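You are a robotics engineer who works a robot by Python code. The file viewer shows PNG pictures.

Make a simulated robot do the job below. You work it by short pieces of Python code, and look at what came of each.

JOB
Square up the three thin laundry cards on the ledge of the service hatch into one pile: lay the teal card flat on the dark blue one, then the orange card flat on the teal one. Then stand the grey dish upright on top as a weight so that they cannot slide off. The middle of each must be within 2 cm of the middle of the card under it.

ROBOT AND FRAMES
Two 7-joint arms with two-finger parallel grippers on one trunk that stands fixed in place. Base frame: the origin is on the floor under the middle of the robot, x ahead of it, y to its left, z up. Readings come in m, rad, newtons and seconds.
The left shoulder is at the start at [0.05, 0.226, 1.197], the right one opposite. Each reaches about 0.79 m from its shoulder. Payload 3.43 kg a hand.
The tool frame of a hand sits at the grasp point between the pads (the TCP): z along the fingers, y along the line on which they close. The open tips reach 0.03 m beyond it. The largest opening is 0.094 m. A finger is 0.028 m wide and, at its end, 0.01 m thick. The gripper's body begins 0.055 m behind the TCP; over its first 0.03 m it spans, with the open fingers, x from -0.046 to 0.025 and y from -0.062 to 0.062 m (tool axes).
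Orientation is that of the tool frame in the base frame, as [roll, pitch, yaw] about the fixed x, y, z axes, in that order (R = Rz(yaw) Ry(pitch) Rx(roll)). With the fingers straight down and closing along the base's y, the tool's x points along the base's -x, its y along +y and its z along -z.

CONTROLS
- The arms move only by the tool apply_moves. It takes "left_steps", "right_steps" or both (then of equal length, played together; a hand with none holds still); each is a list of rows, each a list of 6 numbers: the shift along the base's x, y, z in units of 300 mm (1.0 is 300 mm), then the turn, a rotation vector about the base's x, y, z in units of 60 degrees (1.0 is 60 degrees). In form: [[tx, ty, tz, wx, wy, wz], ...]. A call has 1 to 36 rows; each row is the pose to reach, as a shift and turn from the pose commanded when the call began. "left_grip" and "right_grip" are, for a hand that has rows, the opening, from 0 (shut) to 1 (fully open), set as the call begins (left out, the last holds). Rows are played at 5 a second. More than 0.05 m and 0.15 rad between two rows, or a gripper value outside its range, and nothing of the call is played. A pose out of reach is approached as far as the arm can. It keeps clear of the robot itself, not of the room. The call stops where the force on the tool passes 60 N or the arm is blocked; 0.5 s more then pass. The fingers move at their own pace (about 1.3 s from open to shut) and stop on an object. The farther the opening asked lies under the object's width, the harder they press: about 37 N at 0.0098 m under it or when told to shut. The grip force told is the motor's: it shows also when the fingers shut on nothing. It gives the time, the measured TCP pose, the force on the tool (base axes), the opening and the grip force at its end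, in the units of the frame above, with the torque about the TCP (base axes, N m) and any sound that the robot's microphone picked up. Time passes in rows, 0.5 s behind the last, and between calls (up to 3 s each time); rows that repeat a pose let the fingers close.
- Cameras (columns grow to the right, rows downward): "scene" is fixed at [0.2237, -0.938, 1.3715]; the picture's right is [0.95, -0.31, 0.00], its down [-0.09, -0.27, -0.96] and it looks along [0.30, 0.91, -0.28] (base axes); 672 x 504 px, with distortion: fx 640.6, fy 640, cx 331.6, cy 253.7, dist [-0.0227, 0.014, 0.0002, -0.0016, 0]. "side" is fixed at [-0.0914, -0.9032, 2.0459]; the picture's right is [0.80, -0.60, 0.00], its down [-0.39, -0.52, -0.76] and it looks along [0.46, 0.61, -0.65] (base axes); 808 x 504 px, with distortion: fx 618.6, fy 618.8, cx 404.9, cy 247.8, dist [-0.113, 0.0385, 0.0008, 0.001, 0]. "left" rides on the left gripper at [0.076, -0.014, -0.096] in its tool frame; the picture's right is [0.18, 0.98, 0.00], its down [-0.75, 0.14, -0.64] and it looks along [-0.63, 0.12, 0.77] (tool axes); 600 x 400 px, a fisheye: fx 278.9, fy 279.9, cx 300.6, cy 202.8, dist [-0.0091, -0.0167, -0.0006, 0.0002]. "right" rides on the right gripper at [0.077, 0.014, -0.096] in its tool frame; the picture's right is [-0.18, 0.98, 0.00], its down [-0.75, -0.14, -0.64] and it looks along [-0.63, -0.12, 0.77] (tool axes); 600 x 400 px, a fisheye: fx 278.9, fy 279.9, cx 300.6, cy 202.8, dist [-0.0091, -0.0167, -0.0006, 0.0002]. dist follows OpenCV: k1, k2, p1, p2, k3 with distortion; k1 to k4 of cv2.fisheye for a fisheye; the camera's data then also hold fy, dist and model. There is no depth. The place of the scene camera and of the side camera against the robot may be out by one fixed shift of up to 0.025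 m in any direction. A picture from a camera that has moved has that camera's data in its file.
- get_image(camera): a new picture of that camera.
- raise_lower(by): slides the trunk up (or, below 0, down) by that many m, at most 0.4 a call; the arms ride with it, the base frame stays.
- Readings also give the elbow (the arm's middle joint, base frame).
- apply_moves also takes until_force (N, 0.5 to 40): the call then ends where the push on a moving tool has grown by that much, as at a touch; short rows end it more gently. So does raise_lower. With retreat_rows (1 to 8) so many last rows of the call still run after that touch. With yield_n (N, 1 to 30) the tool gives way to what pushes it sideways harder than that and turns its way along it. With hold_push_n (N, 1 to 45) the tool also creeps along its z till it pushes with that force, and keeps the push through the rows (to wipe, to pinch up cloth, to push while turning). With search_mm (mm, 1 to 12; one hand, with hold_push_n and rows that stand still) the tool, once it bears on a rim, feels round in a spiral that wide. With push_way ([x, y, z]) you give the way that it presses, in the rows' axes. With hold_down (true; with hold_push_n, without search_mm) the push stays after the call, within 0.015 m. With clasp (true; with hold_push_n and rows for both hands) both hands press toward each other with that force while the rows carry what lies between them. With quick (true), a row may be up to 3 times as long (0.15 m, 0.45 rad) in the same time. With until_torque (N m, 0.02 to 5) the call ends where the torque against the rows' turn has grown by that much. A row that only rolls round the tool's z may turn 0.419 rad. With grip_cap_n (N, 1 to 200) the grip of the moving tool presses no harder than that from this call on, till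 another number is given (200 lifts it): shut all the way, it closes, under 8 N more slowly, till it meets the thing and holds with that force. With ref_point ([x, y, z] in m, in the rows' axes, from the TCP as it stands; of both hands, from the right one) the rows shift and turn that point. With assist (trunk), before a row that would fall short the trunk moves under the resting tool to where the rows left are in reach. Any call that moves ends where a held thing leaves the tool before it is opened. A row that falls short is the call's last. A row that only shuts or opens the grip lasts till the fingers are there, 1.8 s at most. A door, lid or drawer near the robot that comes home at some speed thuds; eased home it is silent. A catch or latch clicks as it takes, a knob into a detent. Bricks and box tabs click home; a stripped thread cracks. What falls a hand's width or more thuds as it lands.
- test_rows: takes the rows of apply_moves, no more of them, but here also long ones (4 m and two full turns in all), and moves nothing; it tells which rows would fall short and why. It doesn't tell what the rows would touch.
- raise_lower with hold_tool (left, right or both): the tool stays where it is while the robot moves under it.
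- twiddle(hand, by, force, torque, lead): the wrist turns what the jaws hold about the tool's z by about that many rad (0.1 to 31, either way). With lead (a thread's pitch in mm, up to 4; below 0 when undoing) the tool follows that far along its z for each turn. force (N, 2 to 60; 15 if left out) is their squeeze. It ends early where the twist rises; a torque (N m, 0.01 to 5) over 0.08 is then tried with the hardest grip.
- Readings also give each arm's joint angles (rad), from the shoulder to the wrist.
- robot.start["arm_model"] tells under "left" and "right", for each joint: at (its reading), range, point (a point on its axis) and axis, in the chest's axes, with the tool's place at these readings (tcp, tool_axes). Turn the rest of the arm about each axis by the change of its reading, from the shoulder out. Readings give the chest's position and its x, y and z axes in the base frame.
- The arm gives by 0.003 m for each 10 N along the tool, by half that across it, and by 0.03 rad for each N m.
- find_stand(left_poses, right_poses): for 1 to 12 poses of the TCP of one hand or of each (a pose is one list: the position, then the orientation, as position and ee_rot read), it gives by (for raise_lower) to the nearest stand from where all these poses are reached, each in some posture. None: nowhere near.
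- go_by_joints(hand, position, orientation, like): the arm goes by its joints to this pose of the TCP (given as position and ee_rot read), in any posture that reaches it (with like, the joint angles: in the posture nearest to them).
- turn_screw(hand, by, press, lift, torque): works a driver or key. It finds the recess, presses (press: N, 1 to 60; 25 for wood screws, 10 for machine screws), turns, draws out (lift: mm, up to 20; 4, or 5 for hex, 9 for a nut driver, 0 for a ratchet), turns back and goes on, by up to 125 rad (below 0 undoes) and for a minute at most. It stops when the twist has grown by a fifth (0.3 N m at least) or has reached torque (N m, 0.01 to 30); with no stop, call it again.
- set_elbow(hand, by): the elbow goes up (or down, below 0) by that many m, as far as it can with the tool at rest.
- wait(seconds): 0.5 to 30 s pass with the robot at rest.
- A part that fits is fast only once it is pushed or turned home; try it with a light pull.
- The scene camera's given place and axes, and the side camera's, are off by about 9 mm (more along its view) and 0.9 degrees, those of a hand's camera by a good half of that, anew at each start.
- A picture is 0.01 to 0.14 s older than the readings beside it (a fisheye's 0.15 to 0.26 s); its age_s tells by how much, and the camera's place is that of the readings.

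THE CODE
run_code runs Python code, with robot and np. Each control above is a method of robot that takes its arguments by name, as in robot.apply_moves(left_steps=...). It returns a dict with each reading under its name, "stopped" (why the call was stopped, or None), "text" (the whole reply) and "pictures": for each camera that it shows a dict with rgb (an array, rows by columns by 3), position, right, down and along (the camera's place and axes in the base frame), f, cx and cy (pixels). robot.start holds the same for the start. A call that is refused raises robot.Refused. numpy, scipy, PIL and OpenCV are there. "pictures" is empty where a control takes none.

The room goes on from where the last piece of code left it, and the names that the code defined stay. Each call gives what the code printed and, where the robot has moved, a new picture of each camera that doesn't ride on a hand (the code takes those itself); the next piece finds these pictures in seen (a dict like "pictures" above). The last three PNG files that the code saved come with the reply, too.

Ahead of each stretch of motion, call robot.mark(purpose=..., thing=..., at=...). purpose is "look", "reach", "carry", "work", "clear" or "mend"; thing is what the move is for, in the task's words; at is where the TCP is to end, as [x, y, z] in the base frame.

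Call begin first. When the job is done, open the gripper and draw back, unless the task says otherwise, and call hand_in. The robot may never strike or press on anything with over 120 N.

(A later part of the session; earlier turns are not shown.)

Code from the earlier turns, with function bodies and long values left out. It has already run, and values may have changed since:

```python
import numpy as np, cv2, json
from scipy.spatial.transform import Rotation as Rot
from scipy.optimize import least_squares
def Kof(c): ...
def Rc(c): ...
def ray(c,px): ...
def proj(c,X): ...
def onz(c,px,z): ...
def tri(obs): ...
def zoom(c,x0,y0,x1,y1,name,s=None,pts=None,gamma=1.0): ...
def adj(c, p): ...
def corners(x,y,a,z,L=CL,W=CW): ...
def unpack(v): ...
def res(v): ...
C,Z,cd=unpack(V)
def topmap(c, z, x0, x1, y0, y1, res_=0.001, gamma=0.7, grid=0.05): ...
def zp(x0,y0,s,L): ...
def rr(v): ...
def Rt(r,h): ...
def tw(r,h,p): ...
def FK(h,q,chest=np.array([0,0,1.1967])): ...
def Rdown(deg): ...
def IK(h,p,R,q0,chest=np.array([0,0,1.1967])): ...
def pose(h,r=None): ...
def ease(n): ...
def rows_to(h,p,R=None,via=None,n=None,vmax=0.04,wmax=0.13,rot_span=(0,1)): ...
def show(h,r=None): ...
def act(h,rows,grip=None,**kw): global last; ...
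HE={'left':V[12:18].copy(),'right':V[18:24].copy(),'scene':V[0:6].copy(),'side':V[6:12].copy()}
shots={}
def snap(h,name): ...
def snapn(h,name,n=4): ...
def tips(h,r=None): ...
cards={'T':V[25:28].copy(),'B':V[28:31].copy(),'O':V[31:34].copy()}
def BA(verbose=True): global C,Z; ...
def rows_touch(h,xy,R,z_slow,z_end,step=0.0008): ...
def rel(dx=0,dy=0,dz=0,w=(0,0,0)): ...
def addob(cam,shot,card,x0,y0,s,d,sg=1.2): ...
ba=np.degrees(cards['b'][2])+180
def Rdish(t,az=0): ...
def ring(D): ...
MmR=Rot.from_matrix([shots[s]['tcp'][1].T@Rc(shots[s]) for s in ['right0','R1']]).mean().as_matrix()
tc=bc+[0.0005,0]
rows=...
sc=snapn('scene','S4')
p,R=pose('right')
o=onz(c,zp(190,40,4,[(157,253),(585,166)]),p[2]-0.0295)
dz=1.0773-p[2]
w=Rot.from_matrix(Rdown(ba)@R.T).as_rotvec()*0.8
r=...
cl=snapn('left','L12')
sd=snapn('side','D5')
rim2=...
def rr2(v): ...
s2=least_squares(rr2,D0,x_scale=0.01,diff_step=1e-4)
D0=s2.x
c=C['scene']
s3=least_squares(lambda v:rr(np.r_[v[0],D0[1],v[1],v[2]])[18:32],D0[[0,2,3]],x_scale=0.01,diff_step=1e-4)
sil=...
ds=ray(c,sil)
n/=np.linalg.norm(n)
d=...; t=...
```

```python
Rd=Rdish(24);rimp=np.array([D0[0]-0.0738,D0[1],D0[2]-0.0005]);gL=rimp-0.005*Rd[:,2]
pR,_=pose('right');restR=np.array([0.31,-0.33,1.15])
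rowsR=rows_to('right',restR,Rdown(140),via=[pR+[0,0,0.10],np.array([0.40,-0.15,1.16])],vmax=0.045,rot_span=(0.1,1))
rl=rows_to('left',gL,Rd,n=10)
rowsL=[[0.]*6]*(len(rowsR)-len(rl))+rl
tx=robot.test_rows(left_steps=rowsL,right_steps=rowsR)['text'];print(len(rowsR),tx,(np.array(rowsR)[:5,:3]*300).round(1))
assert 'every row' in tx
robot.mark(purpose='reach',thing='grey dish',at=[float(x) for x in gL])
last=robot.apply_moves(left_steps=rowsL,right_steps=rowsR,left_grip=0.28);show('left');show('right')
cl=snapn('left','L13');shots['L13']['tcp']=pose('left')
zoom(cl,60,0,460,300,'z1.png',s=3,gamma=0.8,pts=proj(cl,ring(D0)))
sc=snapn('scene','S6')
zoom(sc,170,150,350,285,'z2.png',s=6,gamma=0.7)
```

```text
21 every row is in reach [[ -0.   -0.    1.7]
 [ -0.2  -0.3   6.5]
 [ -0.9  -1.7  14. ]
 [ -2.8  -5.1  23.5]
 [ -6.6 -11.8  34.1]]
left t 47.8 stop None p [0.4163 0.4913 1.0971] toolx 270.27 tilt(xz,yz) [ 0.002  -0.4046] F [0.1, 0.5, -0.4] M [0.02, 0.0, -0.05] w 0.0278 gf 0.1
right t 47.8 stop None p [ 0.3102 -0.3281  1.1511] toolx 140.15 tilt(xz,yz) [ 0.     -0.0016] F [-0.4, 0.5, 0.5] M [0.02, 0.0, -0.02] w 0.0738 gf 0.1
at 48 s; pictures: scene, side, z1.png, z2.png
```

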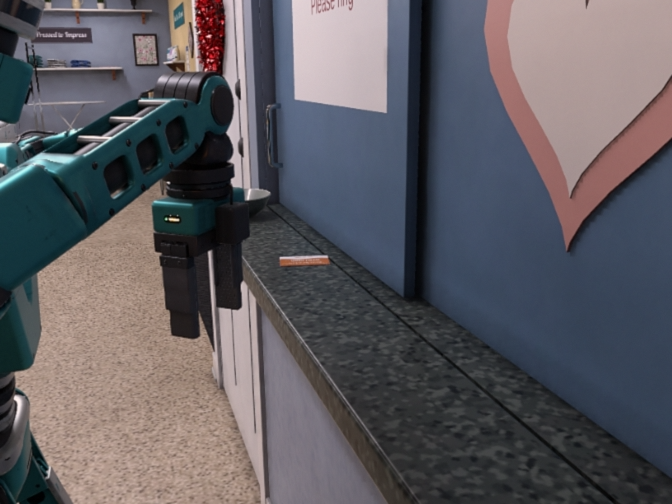

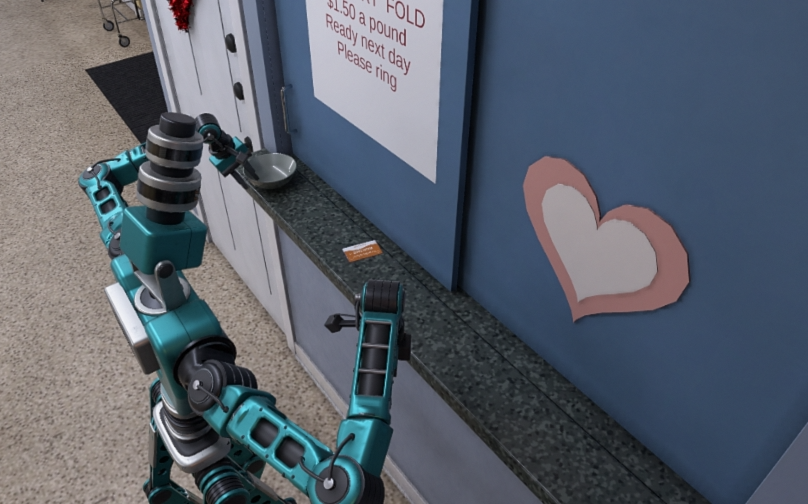

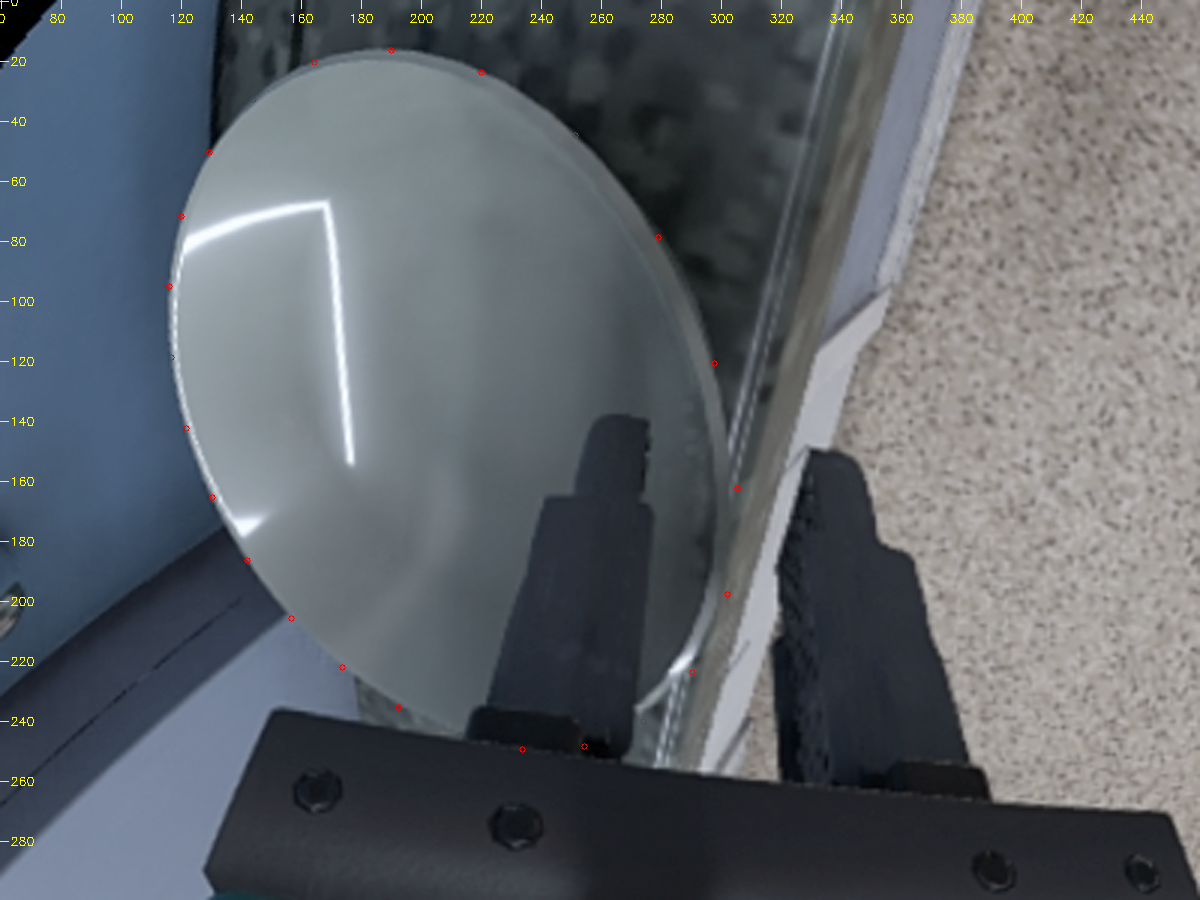

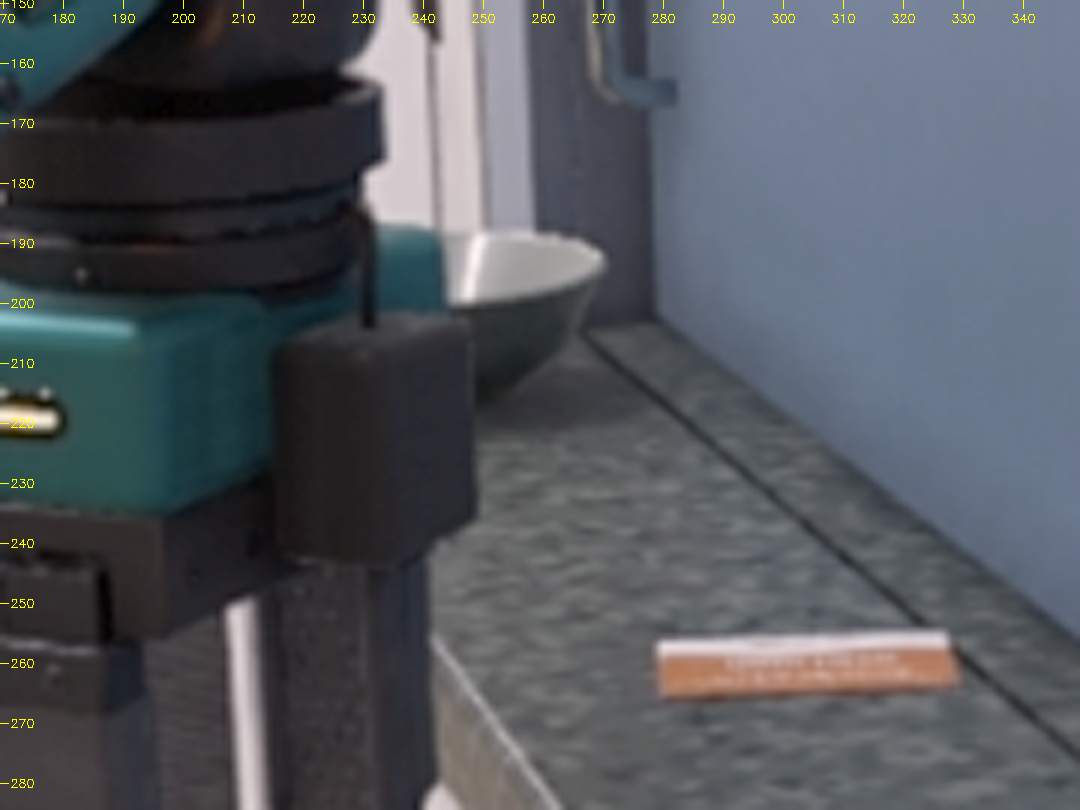

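```python
r=act('left',[rel(0.0007,0.001,0)]*3,grip=0.0,grip_cap_n=32);print(r.get('left_mean force'))
cl=snapn('left','L14');shots['L14']['tcp']=pose('left')
zoom(cl,60,0,460,300,'z1.png',s=3,gamma=0.8,pts=proj(cl,ring(D0)))
```

```text
left t 48.9 stop None p [0.4172 0.4903 1.1013] toolx 270.27 tilt(xz,yz) [-0.001  -0.4183] F [0.3, -0.2, 2.8] M [0.02, -0.41, 0.01] w 0.0072 gf 27.6
[0.67, -0.02, 0.81]
at 49 s; pictures: scene, side, z1.png
```

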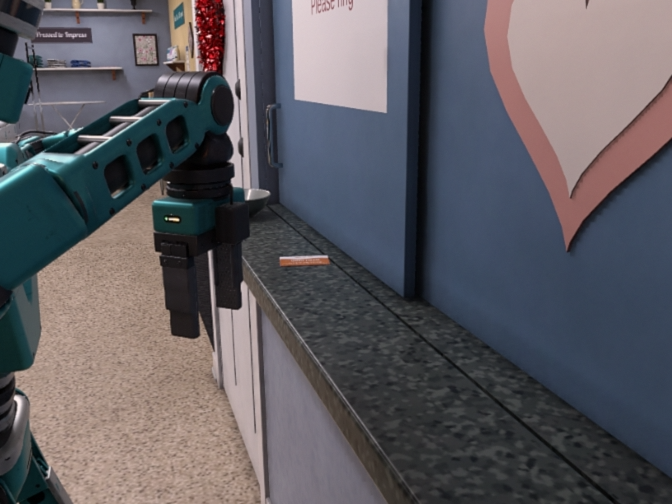

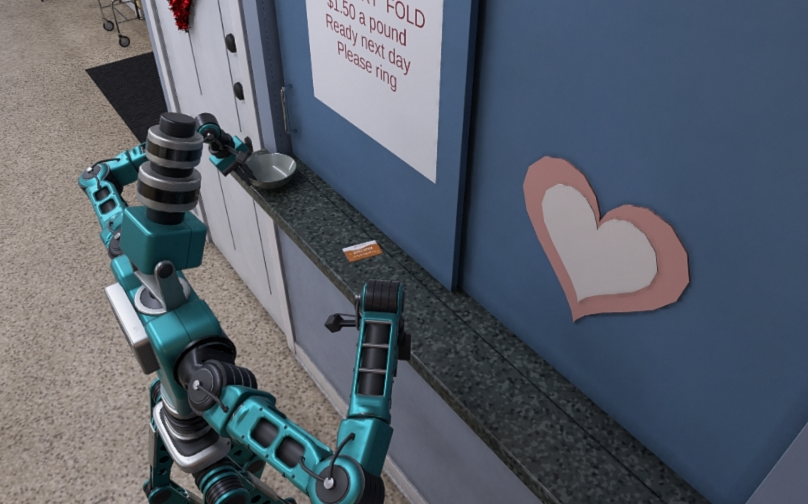

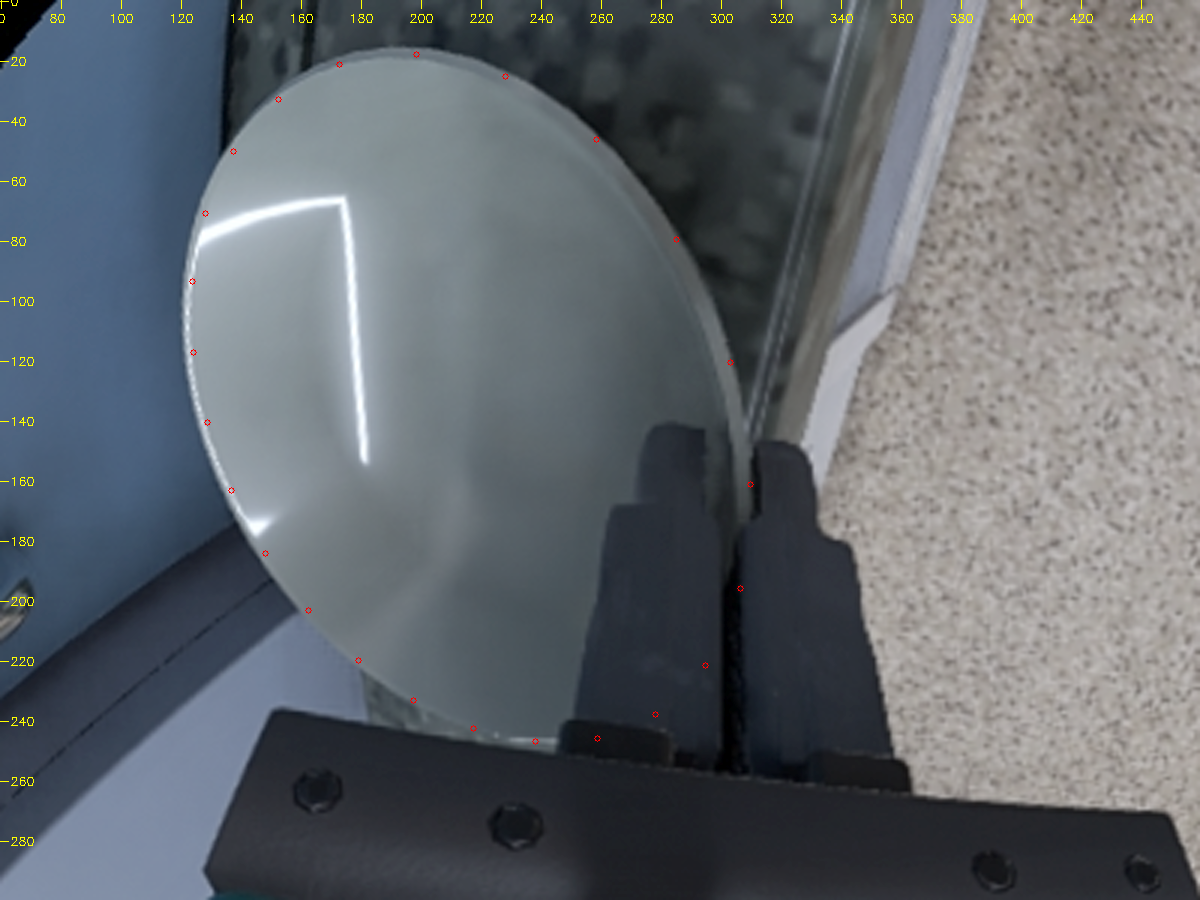

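```python
p,R=pose('left')
robot.mark(purpose='carry',thing='grey dish',at=[0.455,0.083,1.102])
rows=rows_to('left',p+[0.003,-0.02,0.04],None,via=[p+[0,0,0.03]],n=6)
r=act('left',rows)
cl=snapn('left','L15');shots['L15']['tcp']=pose('left')
zoom(cl,60,0,460,300,'z1.png',s=3,gamma=0.8)
sc=snapn('scene','S7')
zoom(sc,170,150,350,285,'z2.png',s=6,gamma=0.7)
```

```text
left t 50.4 stop None p [0.4205 0.4708 1.1381] toolx 270.22 tilt(xz,yz) [-0.002  -0.4028] F [0.0, 0.1, -2.5] M [0.03, 0.13, 0.01] w 0.0068 gf 30.0
at 50 s; pictures: scene, side, z1.png, z2.png
```

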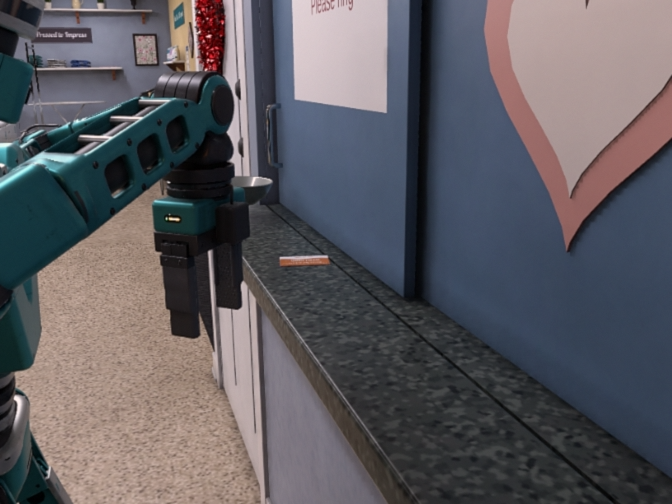

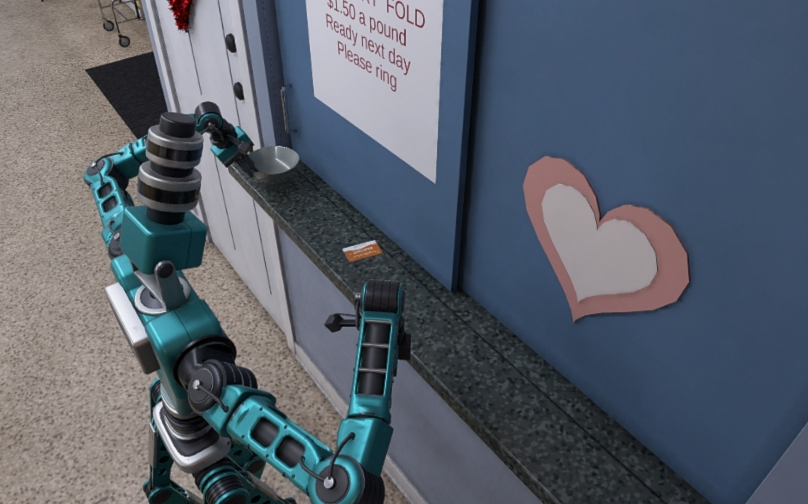

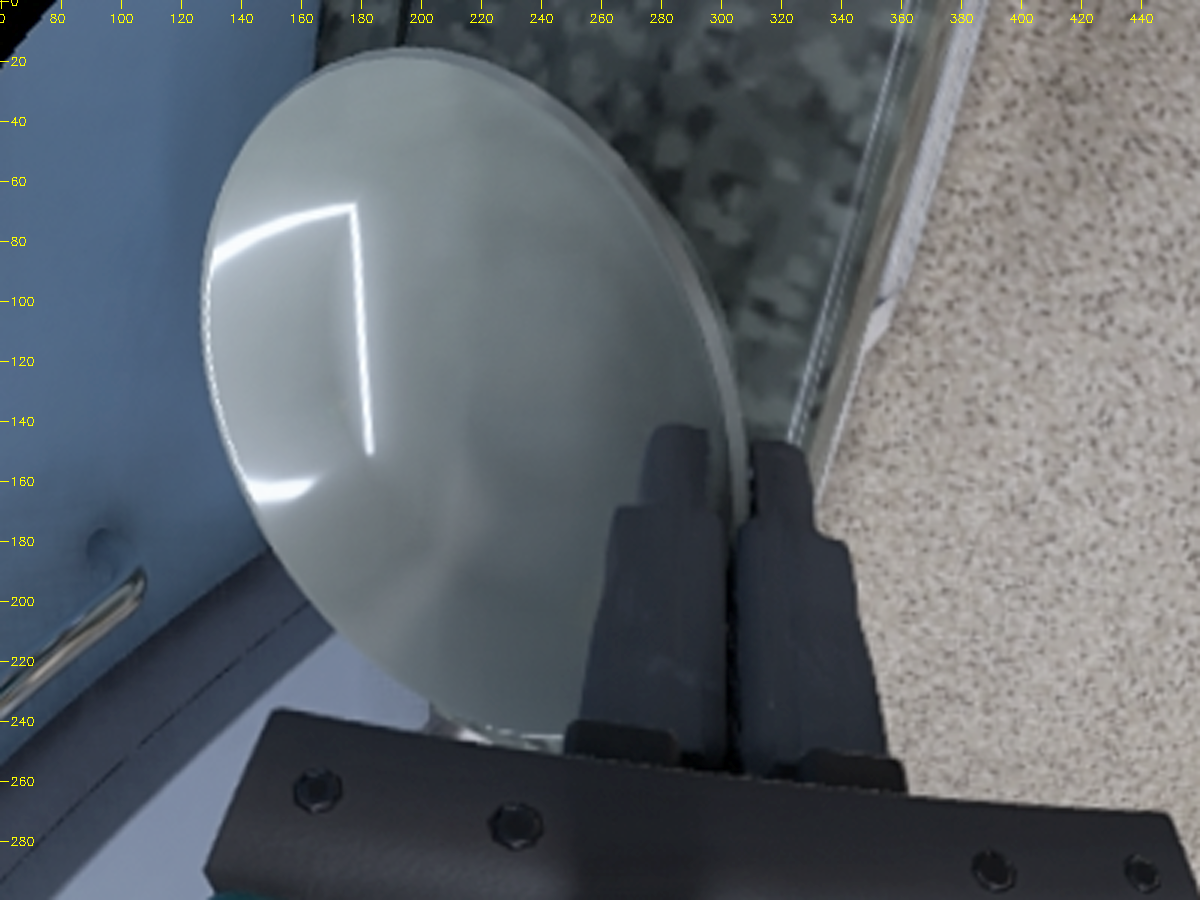

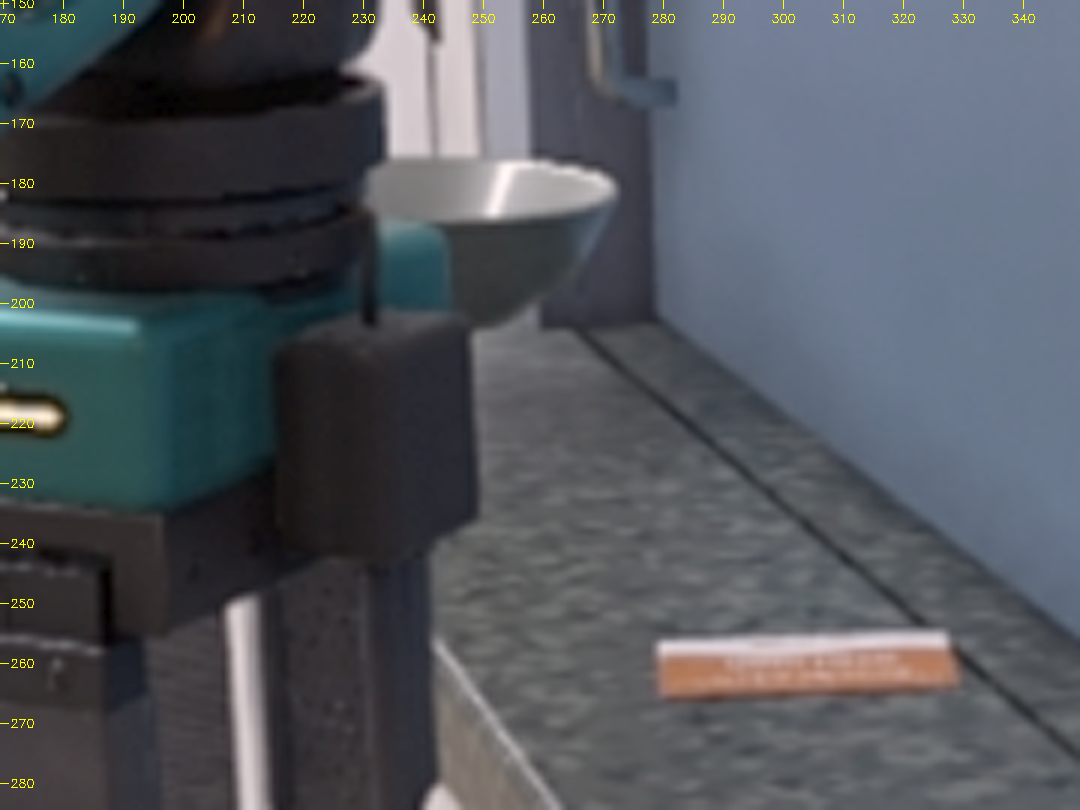

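```python
def circ_res(cam,px,v,rad=0.0753):
    n=np.array([v[3],v[4],1.]);n/=np.linalg.norm(n);d=ray(cam,px);t=((v[:3]-cam['position'])@n)/(d@n)
    return np.linalg.norm(cam['position']+d*t[:,None]-v[:3],axis=1)-rad
def circ_pts(v,N=25,rad=0.0753):
    n=np.array([v[3],v[4],1.]);n/=np.linalg.norm(n);e1=np.cross([0,1,0],n);e1/=np.linalg.norm(e1);e2=np.cross(n,e1)
    a=np.linspace(0,2*np.pi,N);return v[:3]+rad*(np.cos(a)[:,None]*e1+np.sin(a)[:,None]*e2)
r15=zp(60,0,3,[(403,46),(480,58),(560,101),(630,166),(690,250),(730,340),(748,430),(748,510),(430,703),(340,634),(272,550),(225,450),(201,320),(213,215),(255,130),(320,69)])
r13=zp(60,0,3,[(390,50),(480,73),(570,137),(652,240),(708,364),(729,480),(719,594),(688,672),(640,714),(398,711),(342,670),(291,620),(247,562),(211,497),(186,428),(171,357),(170,286),(182,216),(209,152),(314,63)])
c13=adj(shots['L13'],HE['left'])
s=least_squares(lambda v:circ_res(c13,r13,v),np.r_[D0[:3],0,0],x_scale=0.01);print(s.x.round(4),np.abs(s.fun).max());v13=s.x
s=least_squares(lambda v:circ_res(cl,r15,v),np.r_[D0[:3]+[0,-0.02,0.035],0,0],x_scale=0.01);print(s.x.round(4),np.abs(s.fun).max());v15=s.x
zoom(sc,170,150,350,285,'z2.png',s=6,gamma=0.7,pts=proj(sc,circ_pts(v15)))
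p,R=pose('left')
n=np.r_[v15[3:]-0.5*v13[3:],1];n/=np.linalg.norm(n)
Rl=Rot.from_rotvec(np.cross(n,[0,0,1])).as_matrix()
off=Rl@(v15[:3]-p);print(off)
pile=np.array([0.5305,0.0838])
tg=np.r_[pile-[0.005,0],D0[2]+0.0024+0.02]-off
rows=rows_to('left',tg,Rl@R,via=[np.r_[tg[0]-0.012,tg[1]+0.1,1.145]],vmax=0.035)
print(tg,len(rows),robot.test_rows(left_steps=rows)['text'])
```

```text
[ 0.4929  0.493   1.0946  0.0089 -0.0078] 0.0007832508051777015
[ 0.494   0.4734  1.1274  0.0364 -0.0158] 0.0004974471718101336
[ 0.07376308  0.0024965  -0.00834417]
[0.45173692 0.0813035  1.1254623 ] 20 every row is in reach
at 50 s; pictures: scene, side, z2.png
```

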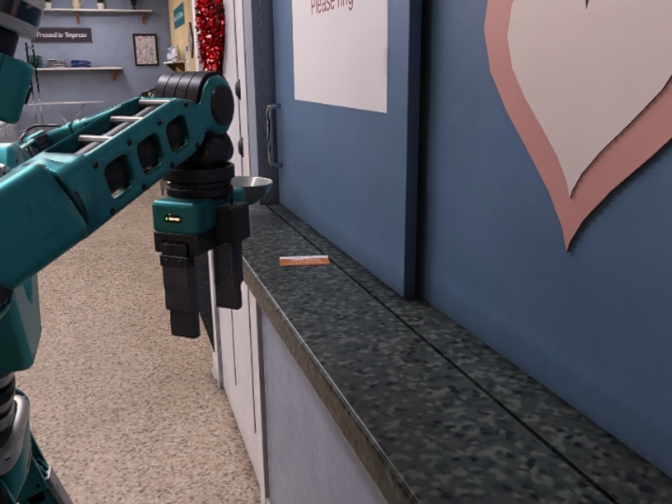

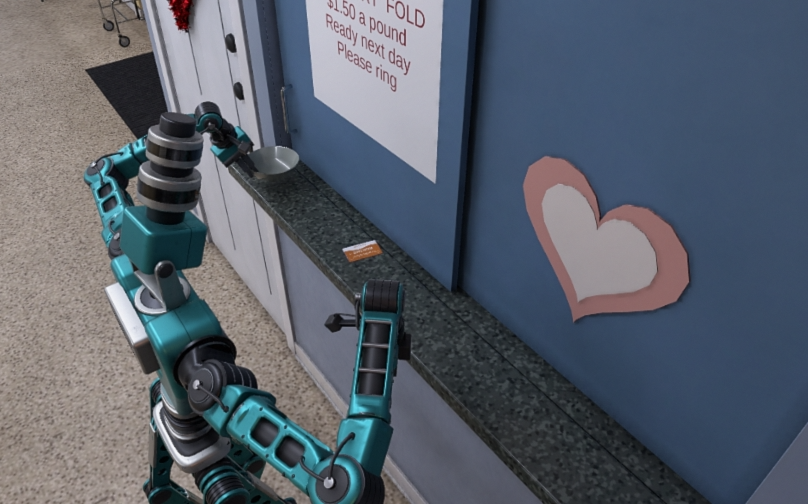

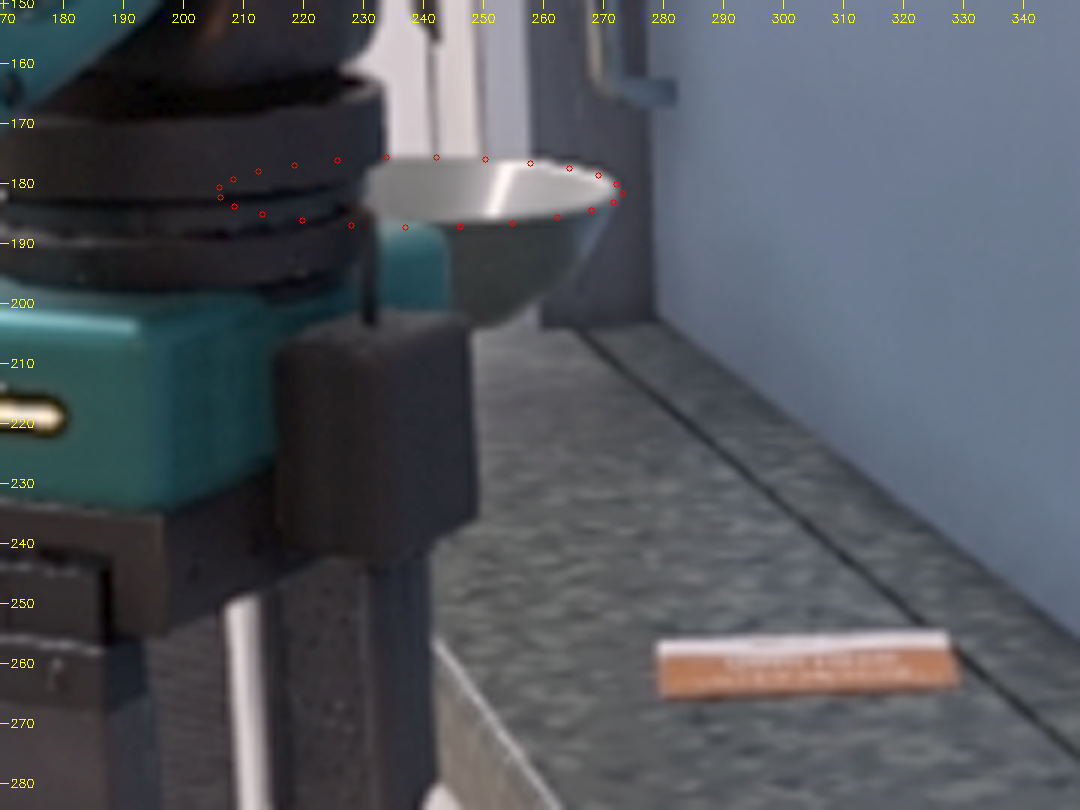

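```python
robot.mark(purpose='carry',thing='grey dish',at=[float(tg[0]+0.005),float(tg[1]),float(tg[2]-0.02)])
r=act('left',rows)
cl=snapn('left','L16');shots['L16']['tcp']=pose('left')
s=least_squares(lambda v:circ_res(cl,r15,v),np.r_[pile,1.117,0,0],x_scale=0.01);v16=s.x;print(v16.round(4))
zoom(cl,60,0,460,300,'z1.png',s=3,gamma=0.8,pts=r15)
sc=snapn('scene','S8')
zoom(sc,240,185,370,285,'z2.png',s=8,gamma=0.6,pts=proj(sc,np.vstack([circ_pts(v16),corners(*cards['b'],Z+0.0016)])))
sd=snapn('side','D8')
zoom(sd,305,190,425,280,'z3.png',s=8,gamma=0.7,pts=proj(sd,circ_pts(v16)))
```

```text
left t 54.9 stop None p [0.4504 0.0809 1.1231] toolx 270.22 tilt(xz,yz) [ 0.005  -0.4319] F [-0.5, 0.1, -1.7] M [0.02, 0.12, -0.02] w 0.0068 gf 30.1
[ 0.5247  0.084   1.1158  0.0037 -0.0046]
at 55 s; pictures: scene, side, z1.png, z2.png, z3.png
```

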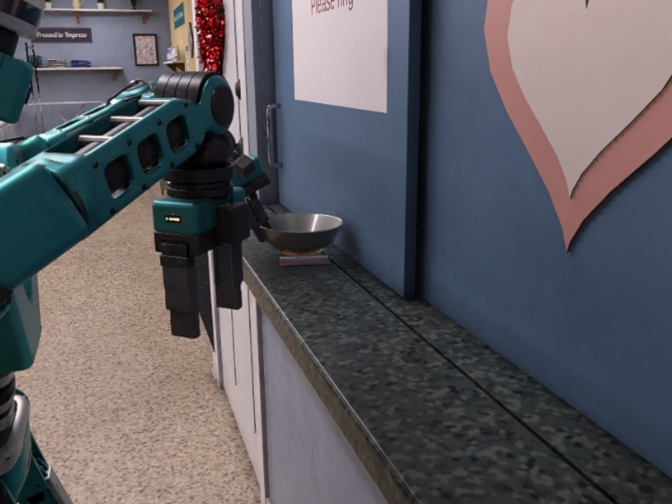

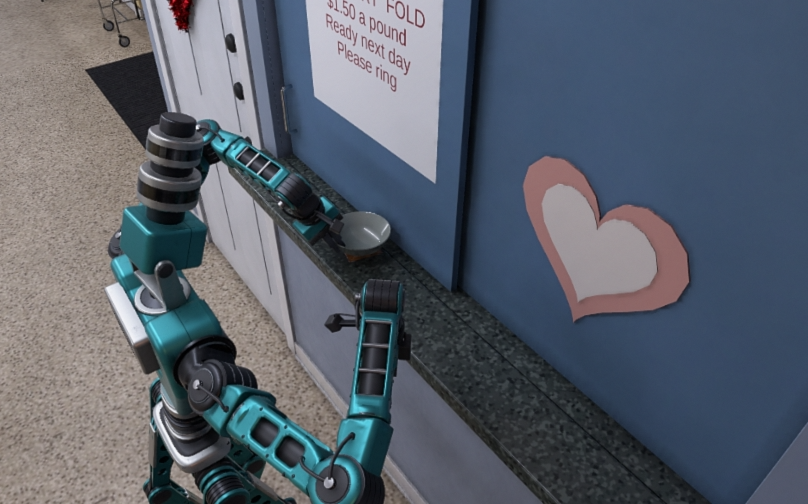

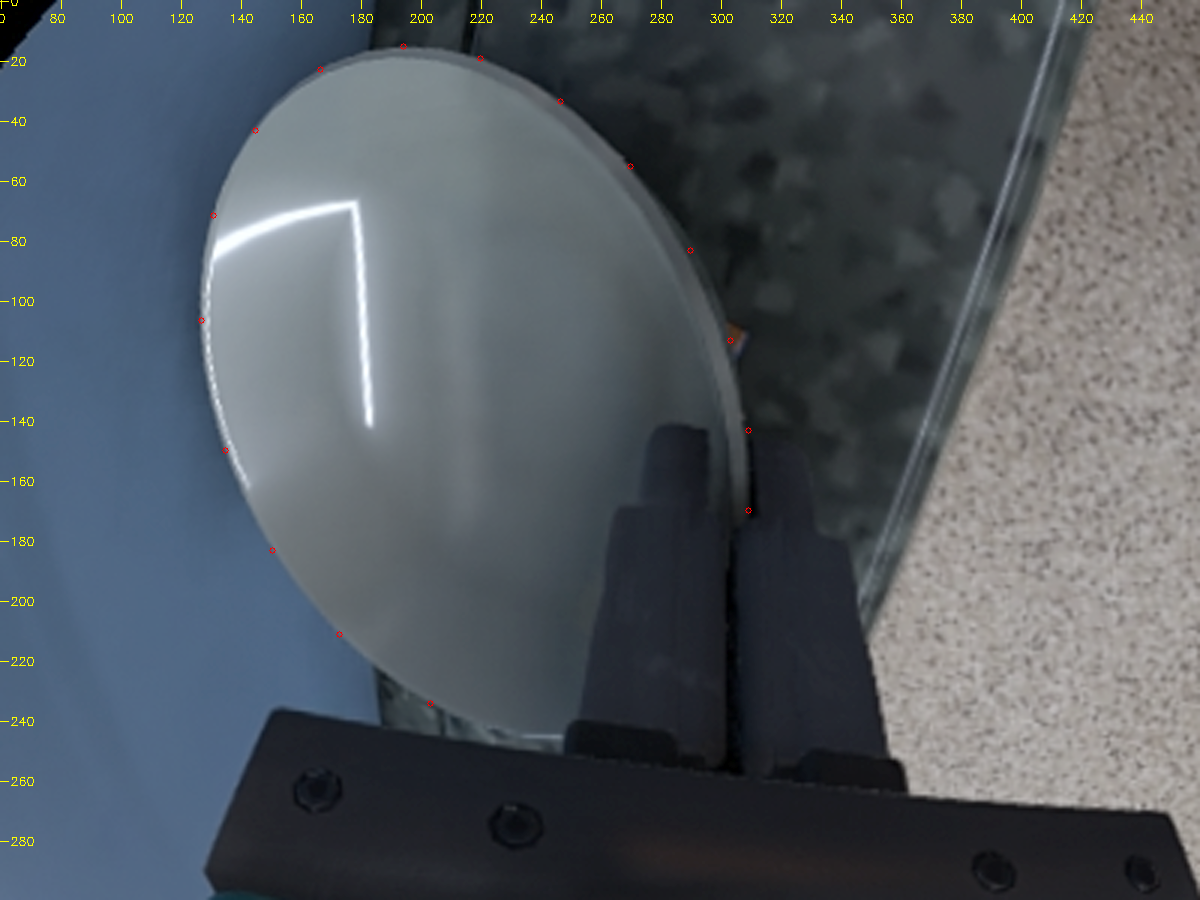

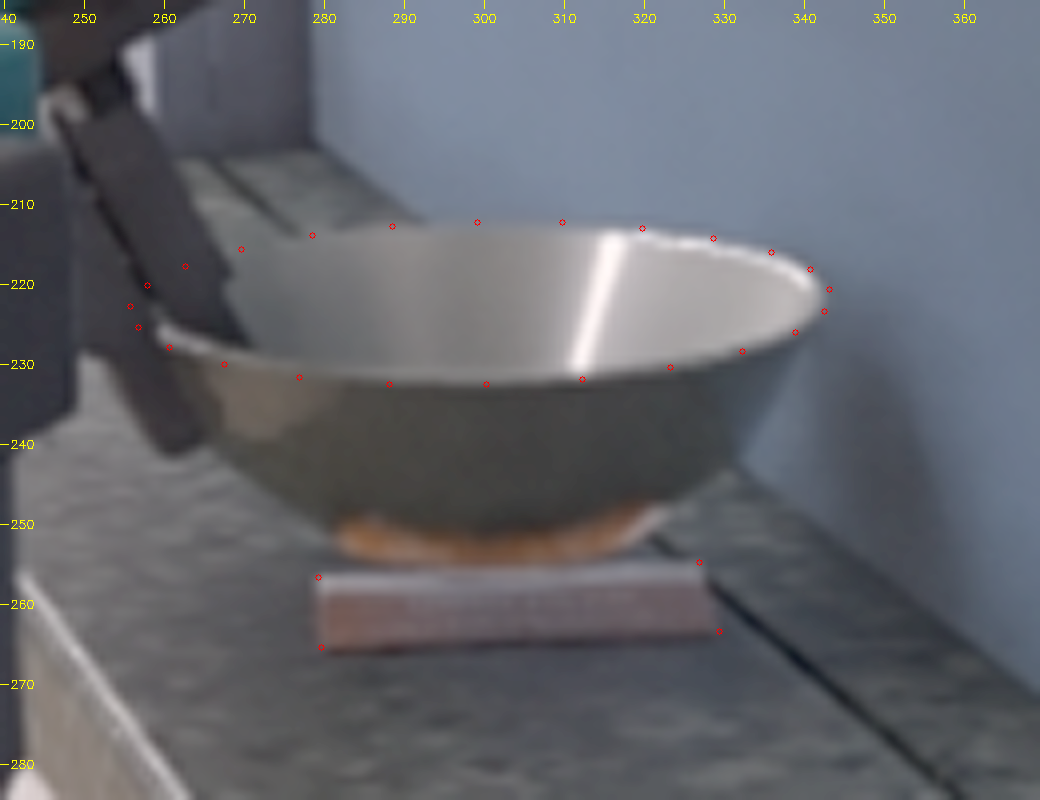

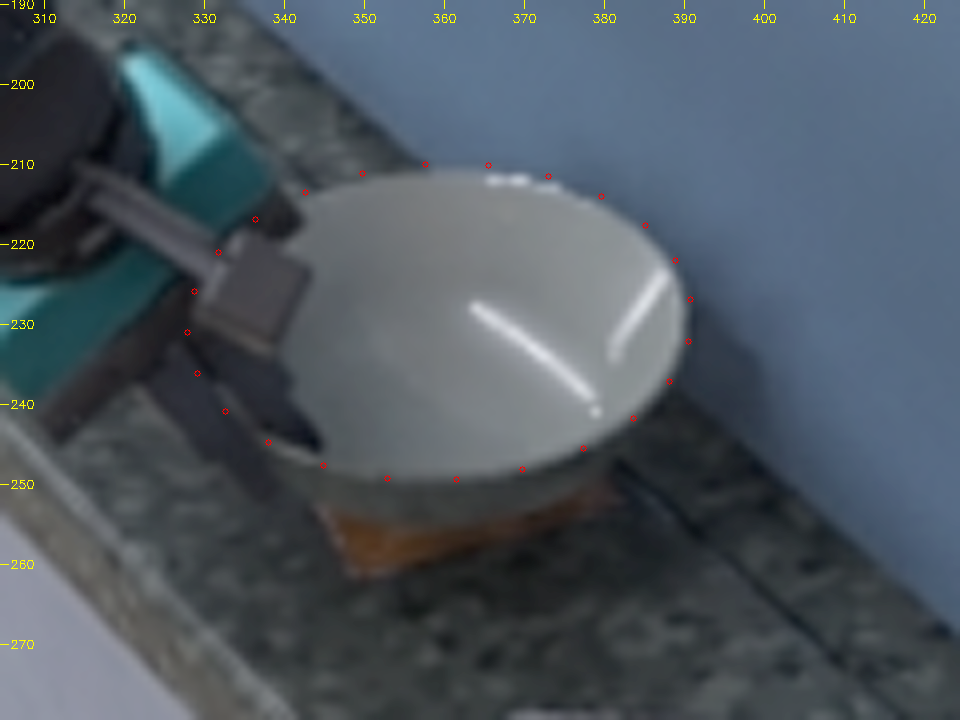

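```python
p,R=pose('left')
r=act('left',rows_touch('left',p[:2]+[0.0055,-0.0002],R,p[2]-0.014,p[2]-0.024,step=0.0008),until_force=2.5)
cl=snapn('left','L17');shots['L17']['tcp']=pose('left')
s=least_squares(lambda v:circ_res(cl,r15,v),np.r_[pile,1.1,0,0],x_scale=0.01);v17=s.x;print(v17.round(4))
sc=snapn('scene','S9')
zoom(sc,240,185,370,285,'z2.png',s=8,gamma=0.6,pts=proj(sc,np.vstack([circ_pts(v17),corners(*cards['b'],Z+0.0016)])))
```

```text
left t 58.7 stop stopped in row 17 (left hand): the force on the tool changed by as much as was asked; the commanded pose now lies on the row's line, as far along as the tool got p [0.4563 0.0823 1.1025] toolx 270.22 tilt(xz,yz) [ 0.011  -0.4355] F [0.4, 0.9, -2.5] M [0.01, 0.14, -0.01] w 0.0068 gf 29.9
[ 5.3050e-01  8.4200e-02  1.0963e+00  8.0000e-04 -8.0000e-04]
at 59 s; pictures: scene, side, z2.png
```

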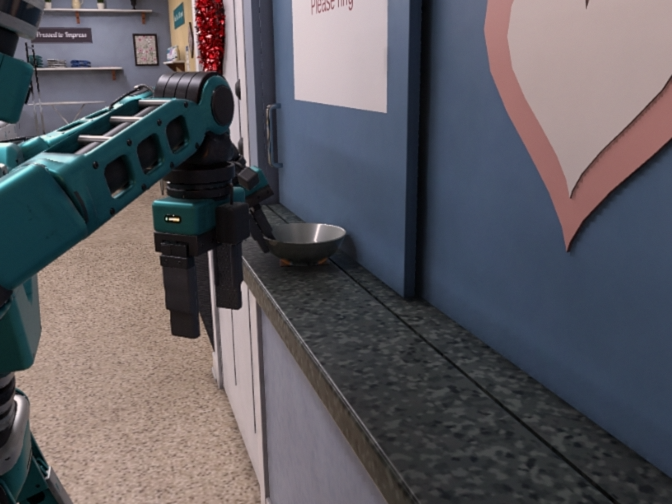

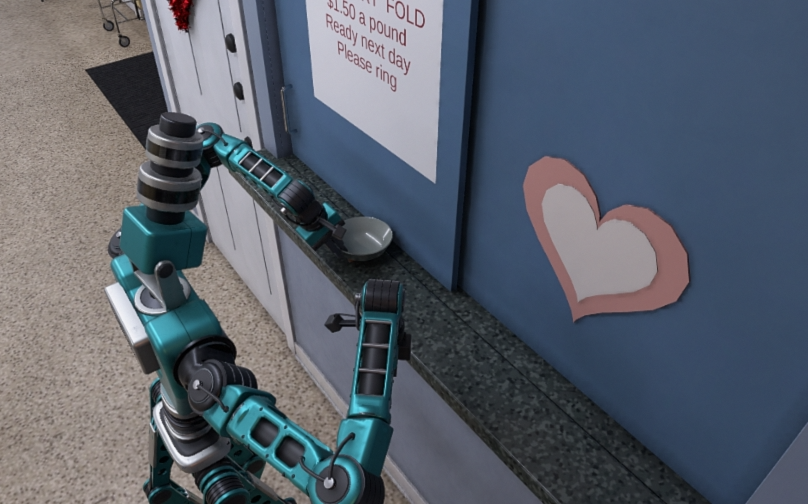

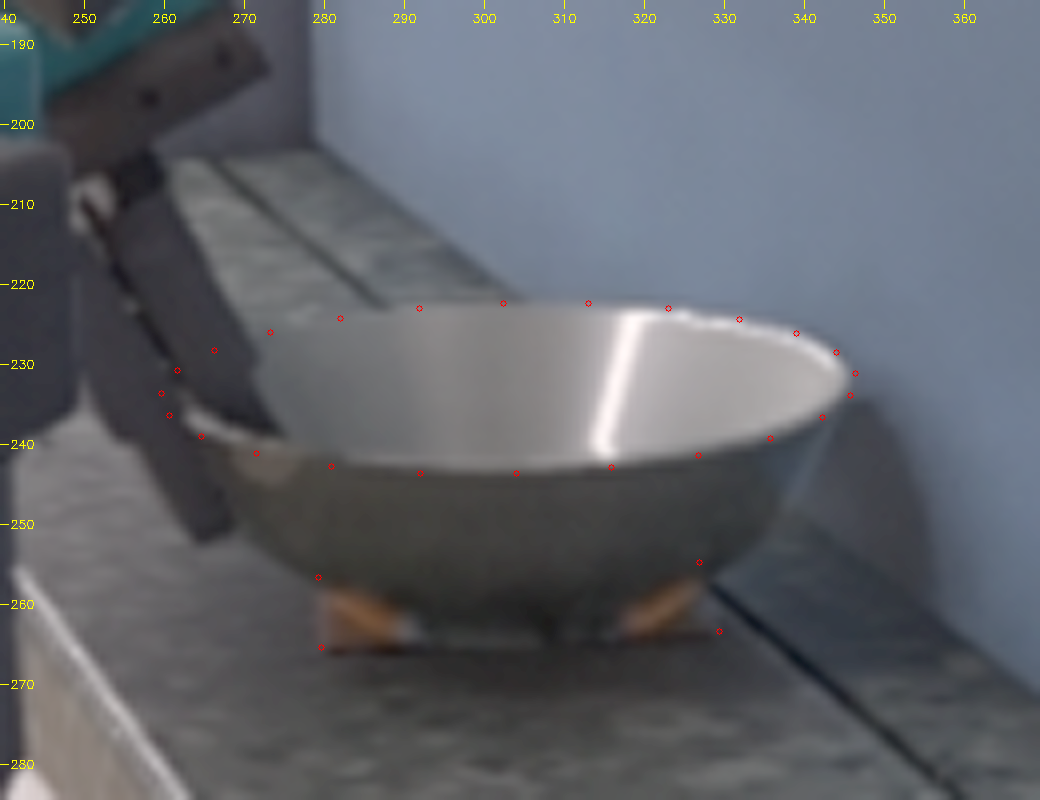

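```python
robot.mark(purpose='clear',thing='grey dish',at=[0.38,0.12,1.21])
r=act('left',[rel(dz=-0.0008)]*2,grip=0.32)
cl=snapn('left','L18');shots['L18']['tcp']=pose('left')
zoom(cl,60,0,460,300,'z1.png',s=3,gamma=0.8,pts=proj(cl,circ_pts(v17)))
sc=snapn('scene','S10')
zoom(sc,240,185,370,285,'z2.png',s=8,gamma=0.6,pts=proj(sc,np.vstack([circ_pts(v17),corners(*cards['b'],Z+0.0016)])))
```

```text
left t 59.6 stop None p [0.4554 0.0824 1.1014] toolx 270.22 tilt(xz,yz) [ 0.011  -0.4355] F [-0.8, 0.0, 0.6] M [-0.02, 0.03, 0.03] w 0.0302 gf 0.1
at 60 s; pictures: scene, side, z1.png, z2.png
```

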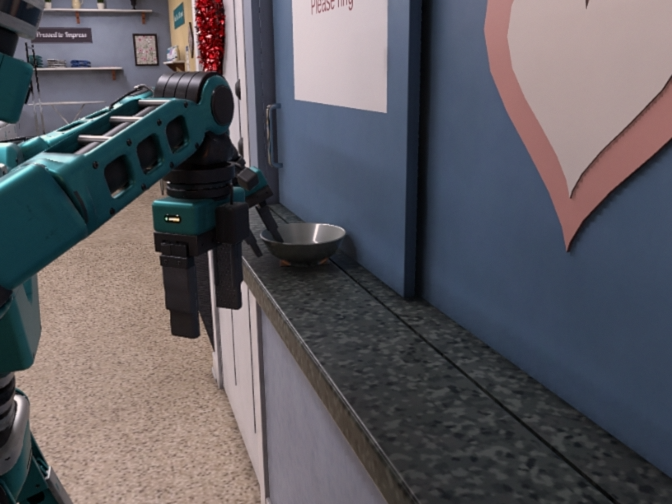

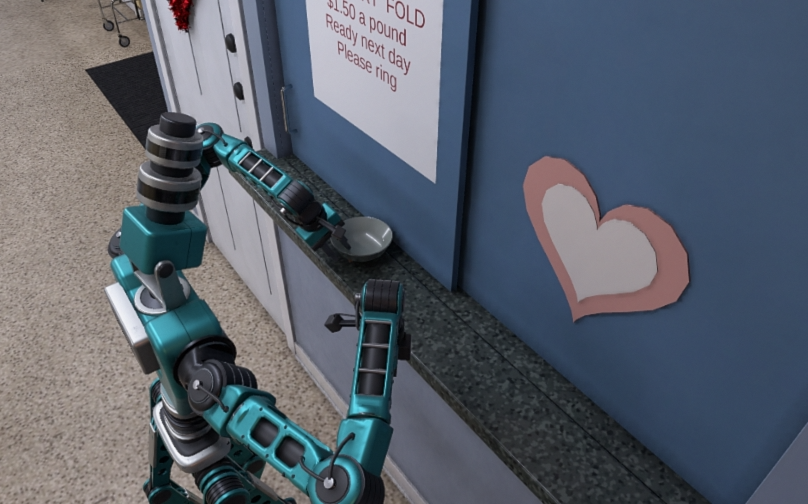

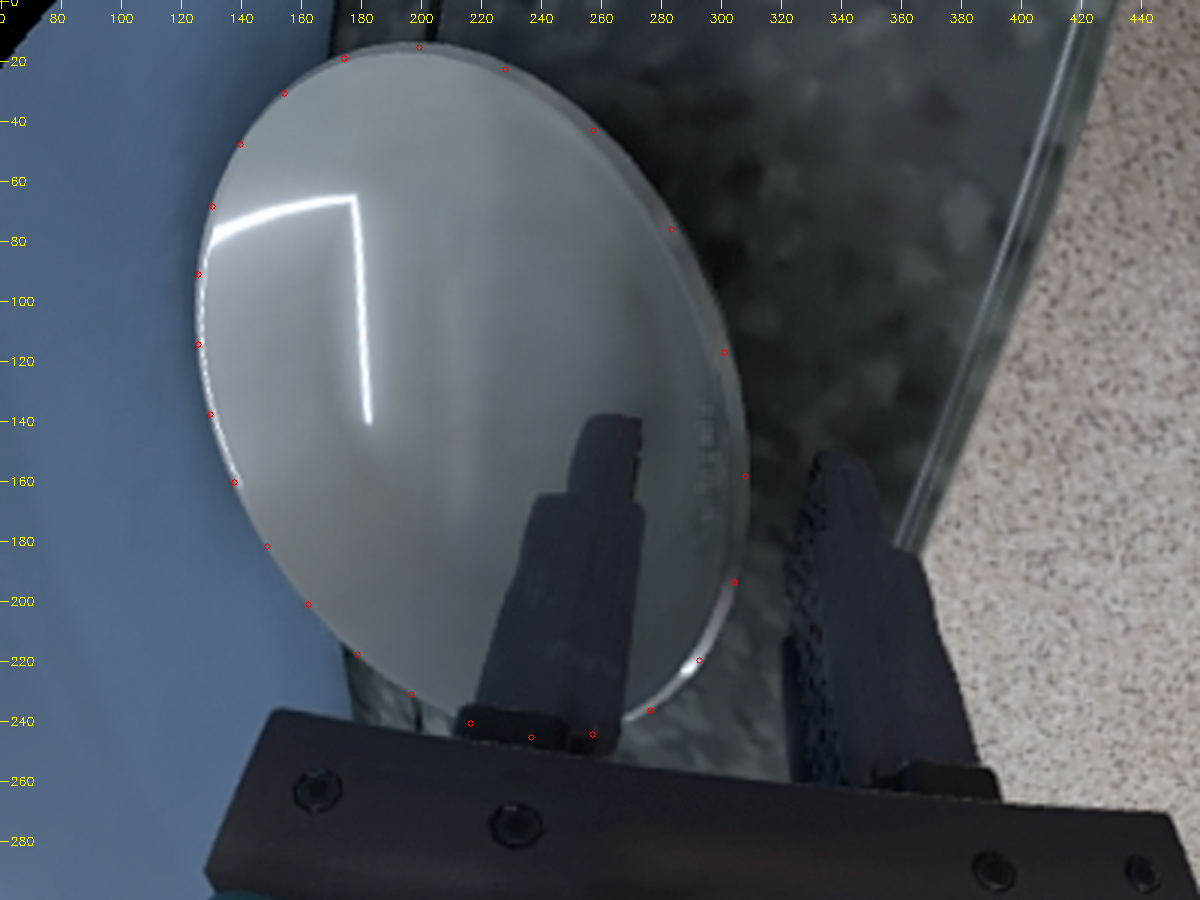

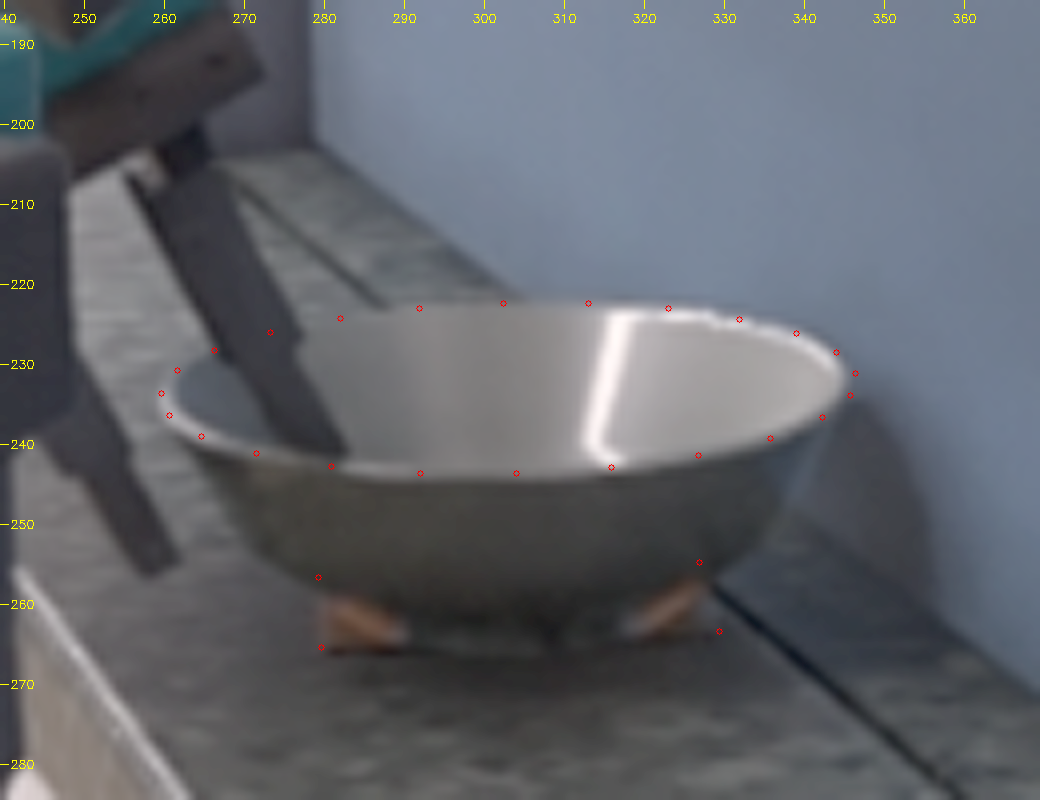

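```python
p,R=pose('left');end=np.array([0.37,0.15,1.20])
robot.mark(purpose='clear',thing='grey dish',at=end.tolist())
rows=rows_to('left',end,None,via=[p-0.05*R[:,2],p-0.10*R[:,2]],vmax=0.035)
tx=robot.test_rows(left_steps=rows)['text'];print(tx);assert 'every row' in tx
r=act('left',rows,grip=0.8);print(r['text'][-300:])
cl=snapn('left','L19');shots['L19']['tcp']=pose('left')
zoom(cl,120,0,360,160,'z1.png',s=5,gamma=0.8,pts=proj(cl,circ_pts(v17)))
sc=snapn('scene','S11',n=8)
zoom(sc,250,210,360,280,'z2.png',s=10,gamma=0.55,pts=proj(sc,np.vstack([circ_pts(v17),corners(*cards['b'],Z+0.0016)])))
sd=snapn('side','D11',n=8)
zoom(sd,315,200,415,280,'z3.png',s=10,gamma=0.6,pts=proj(sd,circ_pts(v17)))
```

```text
every row is in reach
left t 61.4 stop None p [0.3674 0.1504 1.1998] toolx 270.05 tilt(xz,yz) [ 0.014  -0.4346] F [0.7, 0.9, 0.8] M [0.02, 0.0, 0.0] w 0.0758 gf 0.1
4, -1.778, 2.175, -1.187, 1.887, -1.607]
right_elbow: [0.112, -0.5228, 1.2445]
left joints allow a turn about the tool's z of: [2.793, -3.142]
trunk travel left (down, up): [-0.225, 0.042]
chest position: [0.001, -0.0004, 1.1981]
chest axes: [[1.0, 0.0, -0.0001], [0.0, 1.0, 0.0], [0.0001, 0.0, 1.0]]
at 61 s; pictures: scene, side, z1.png, z2.png, z3.png
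```

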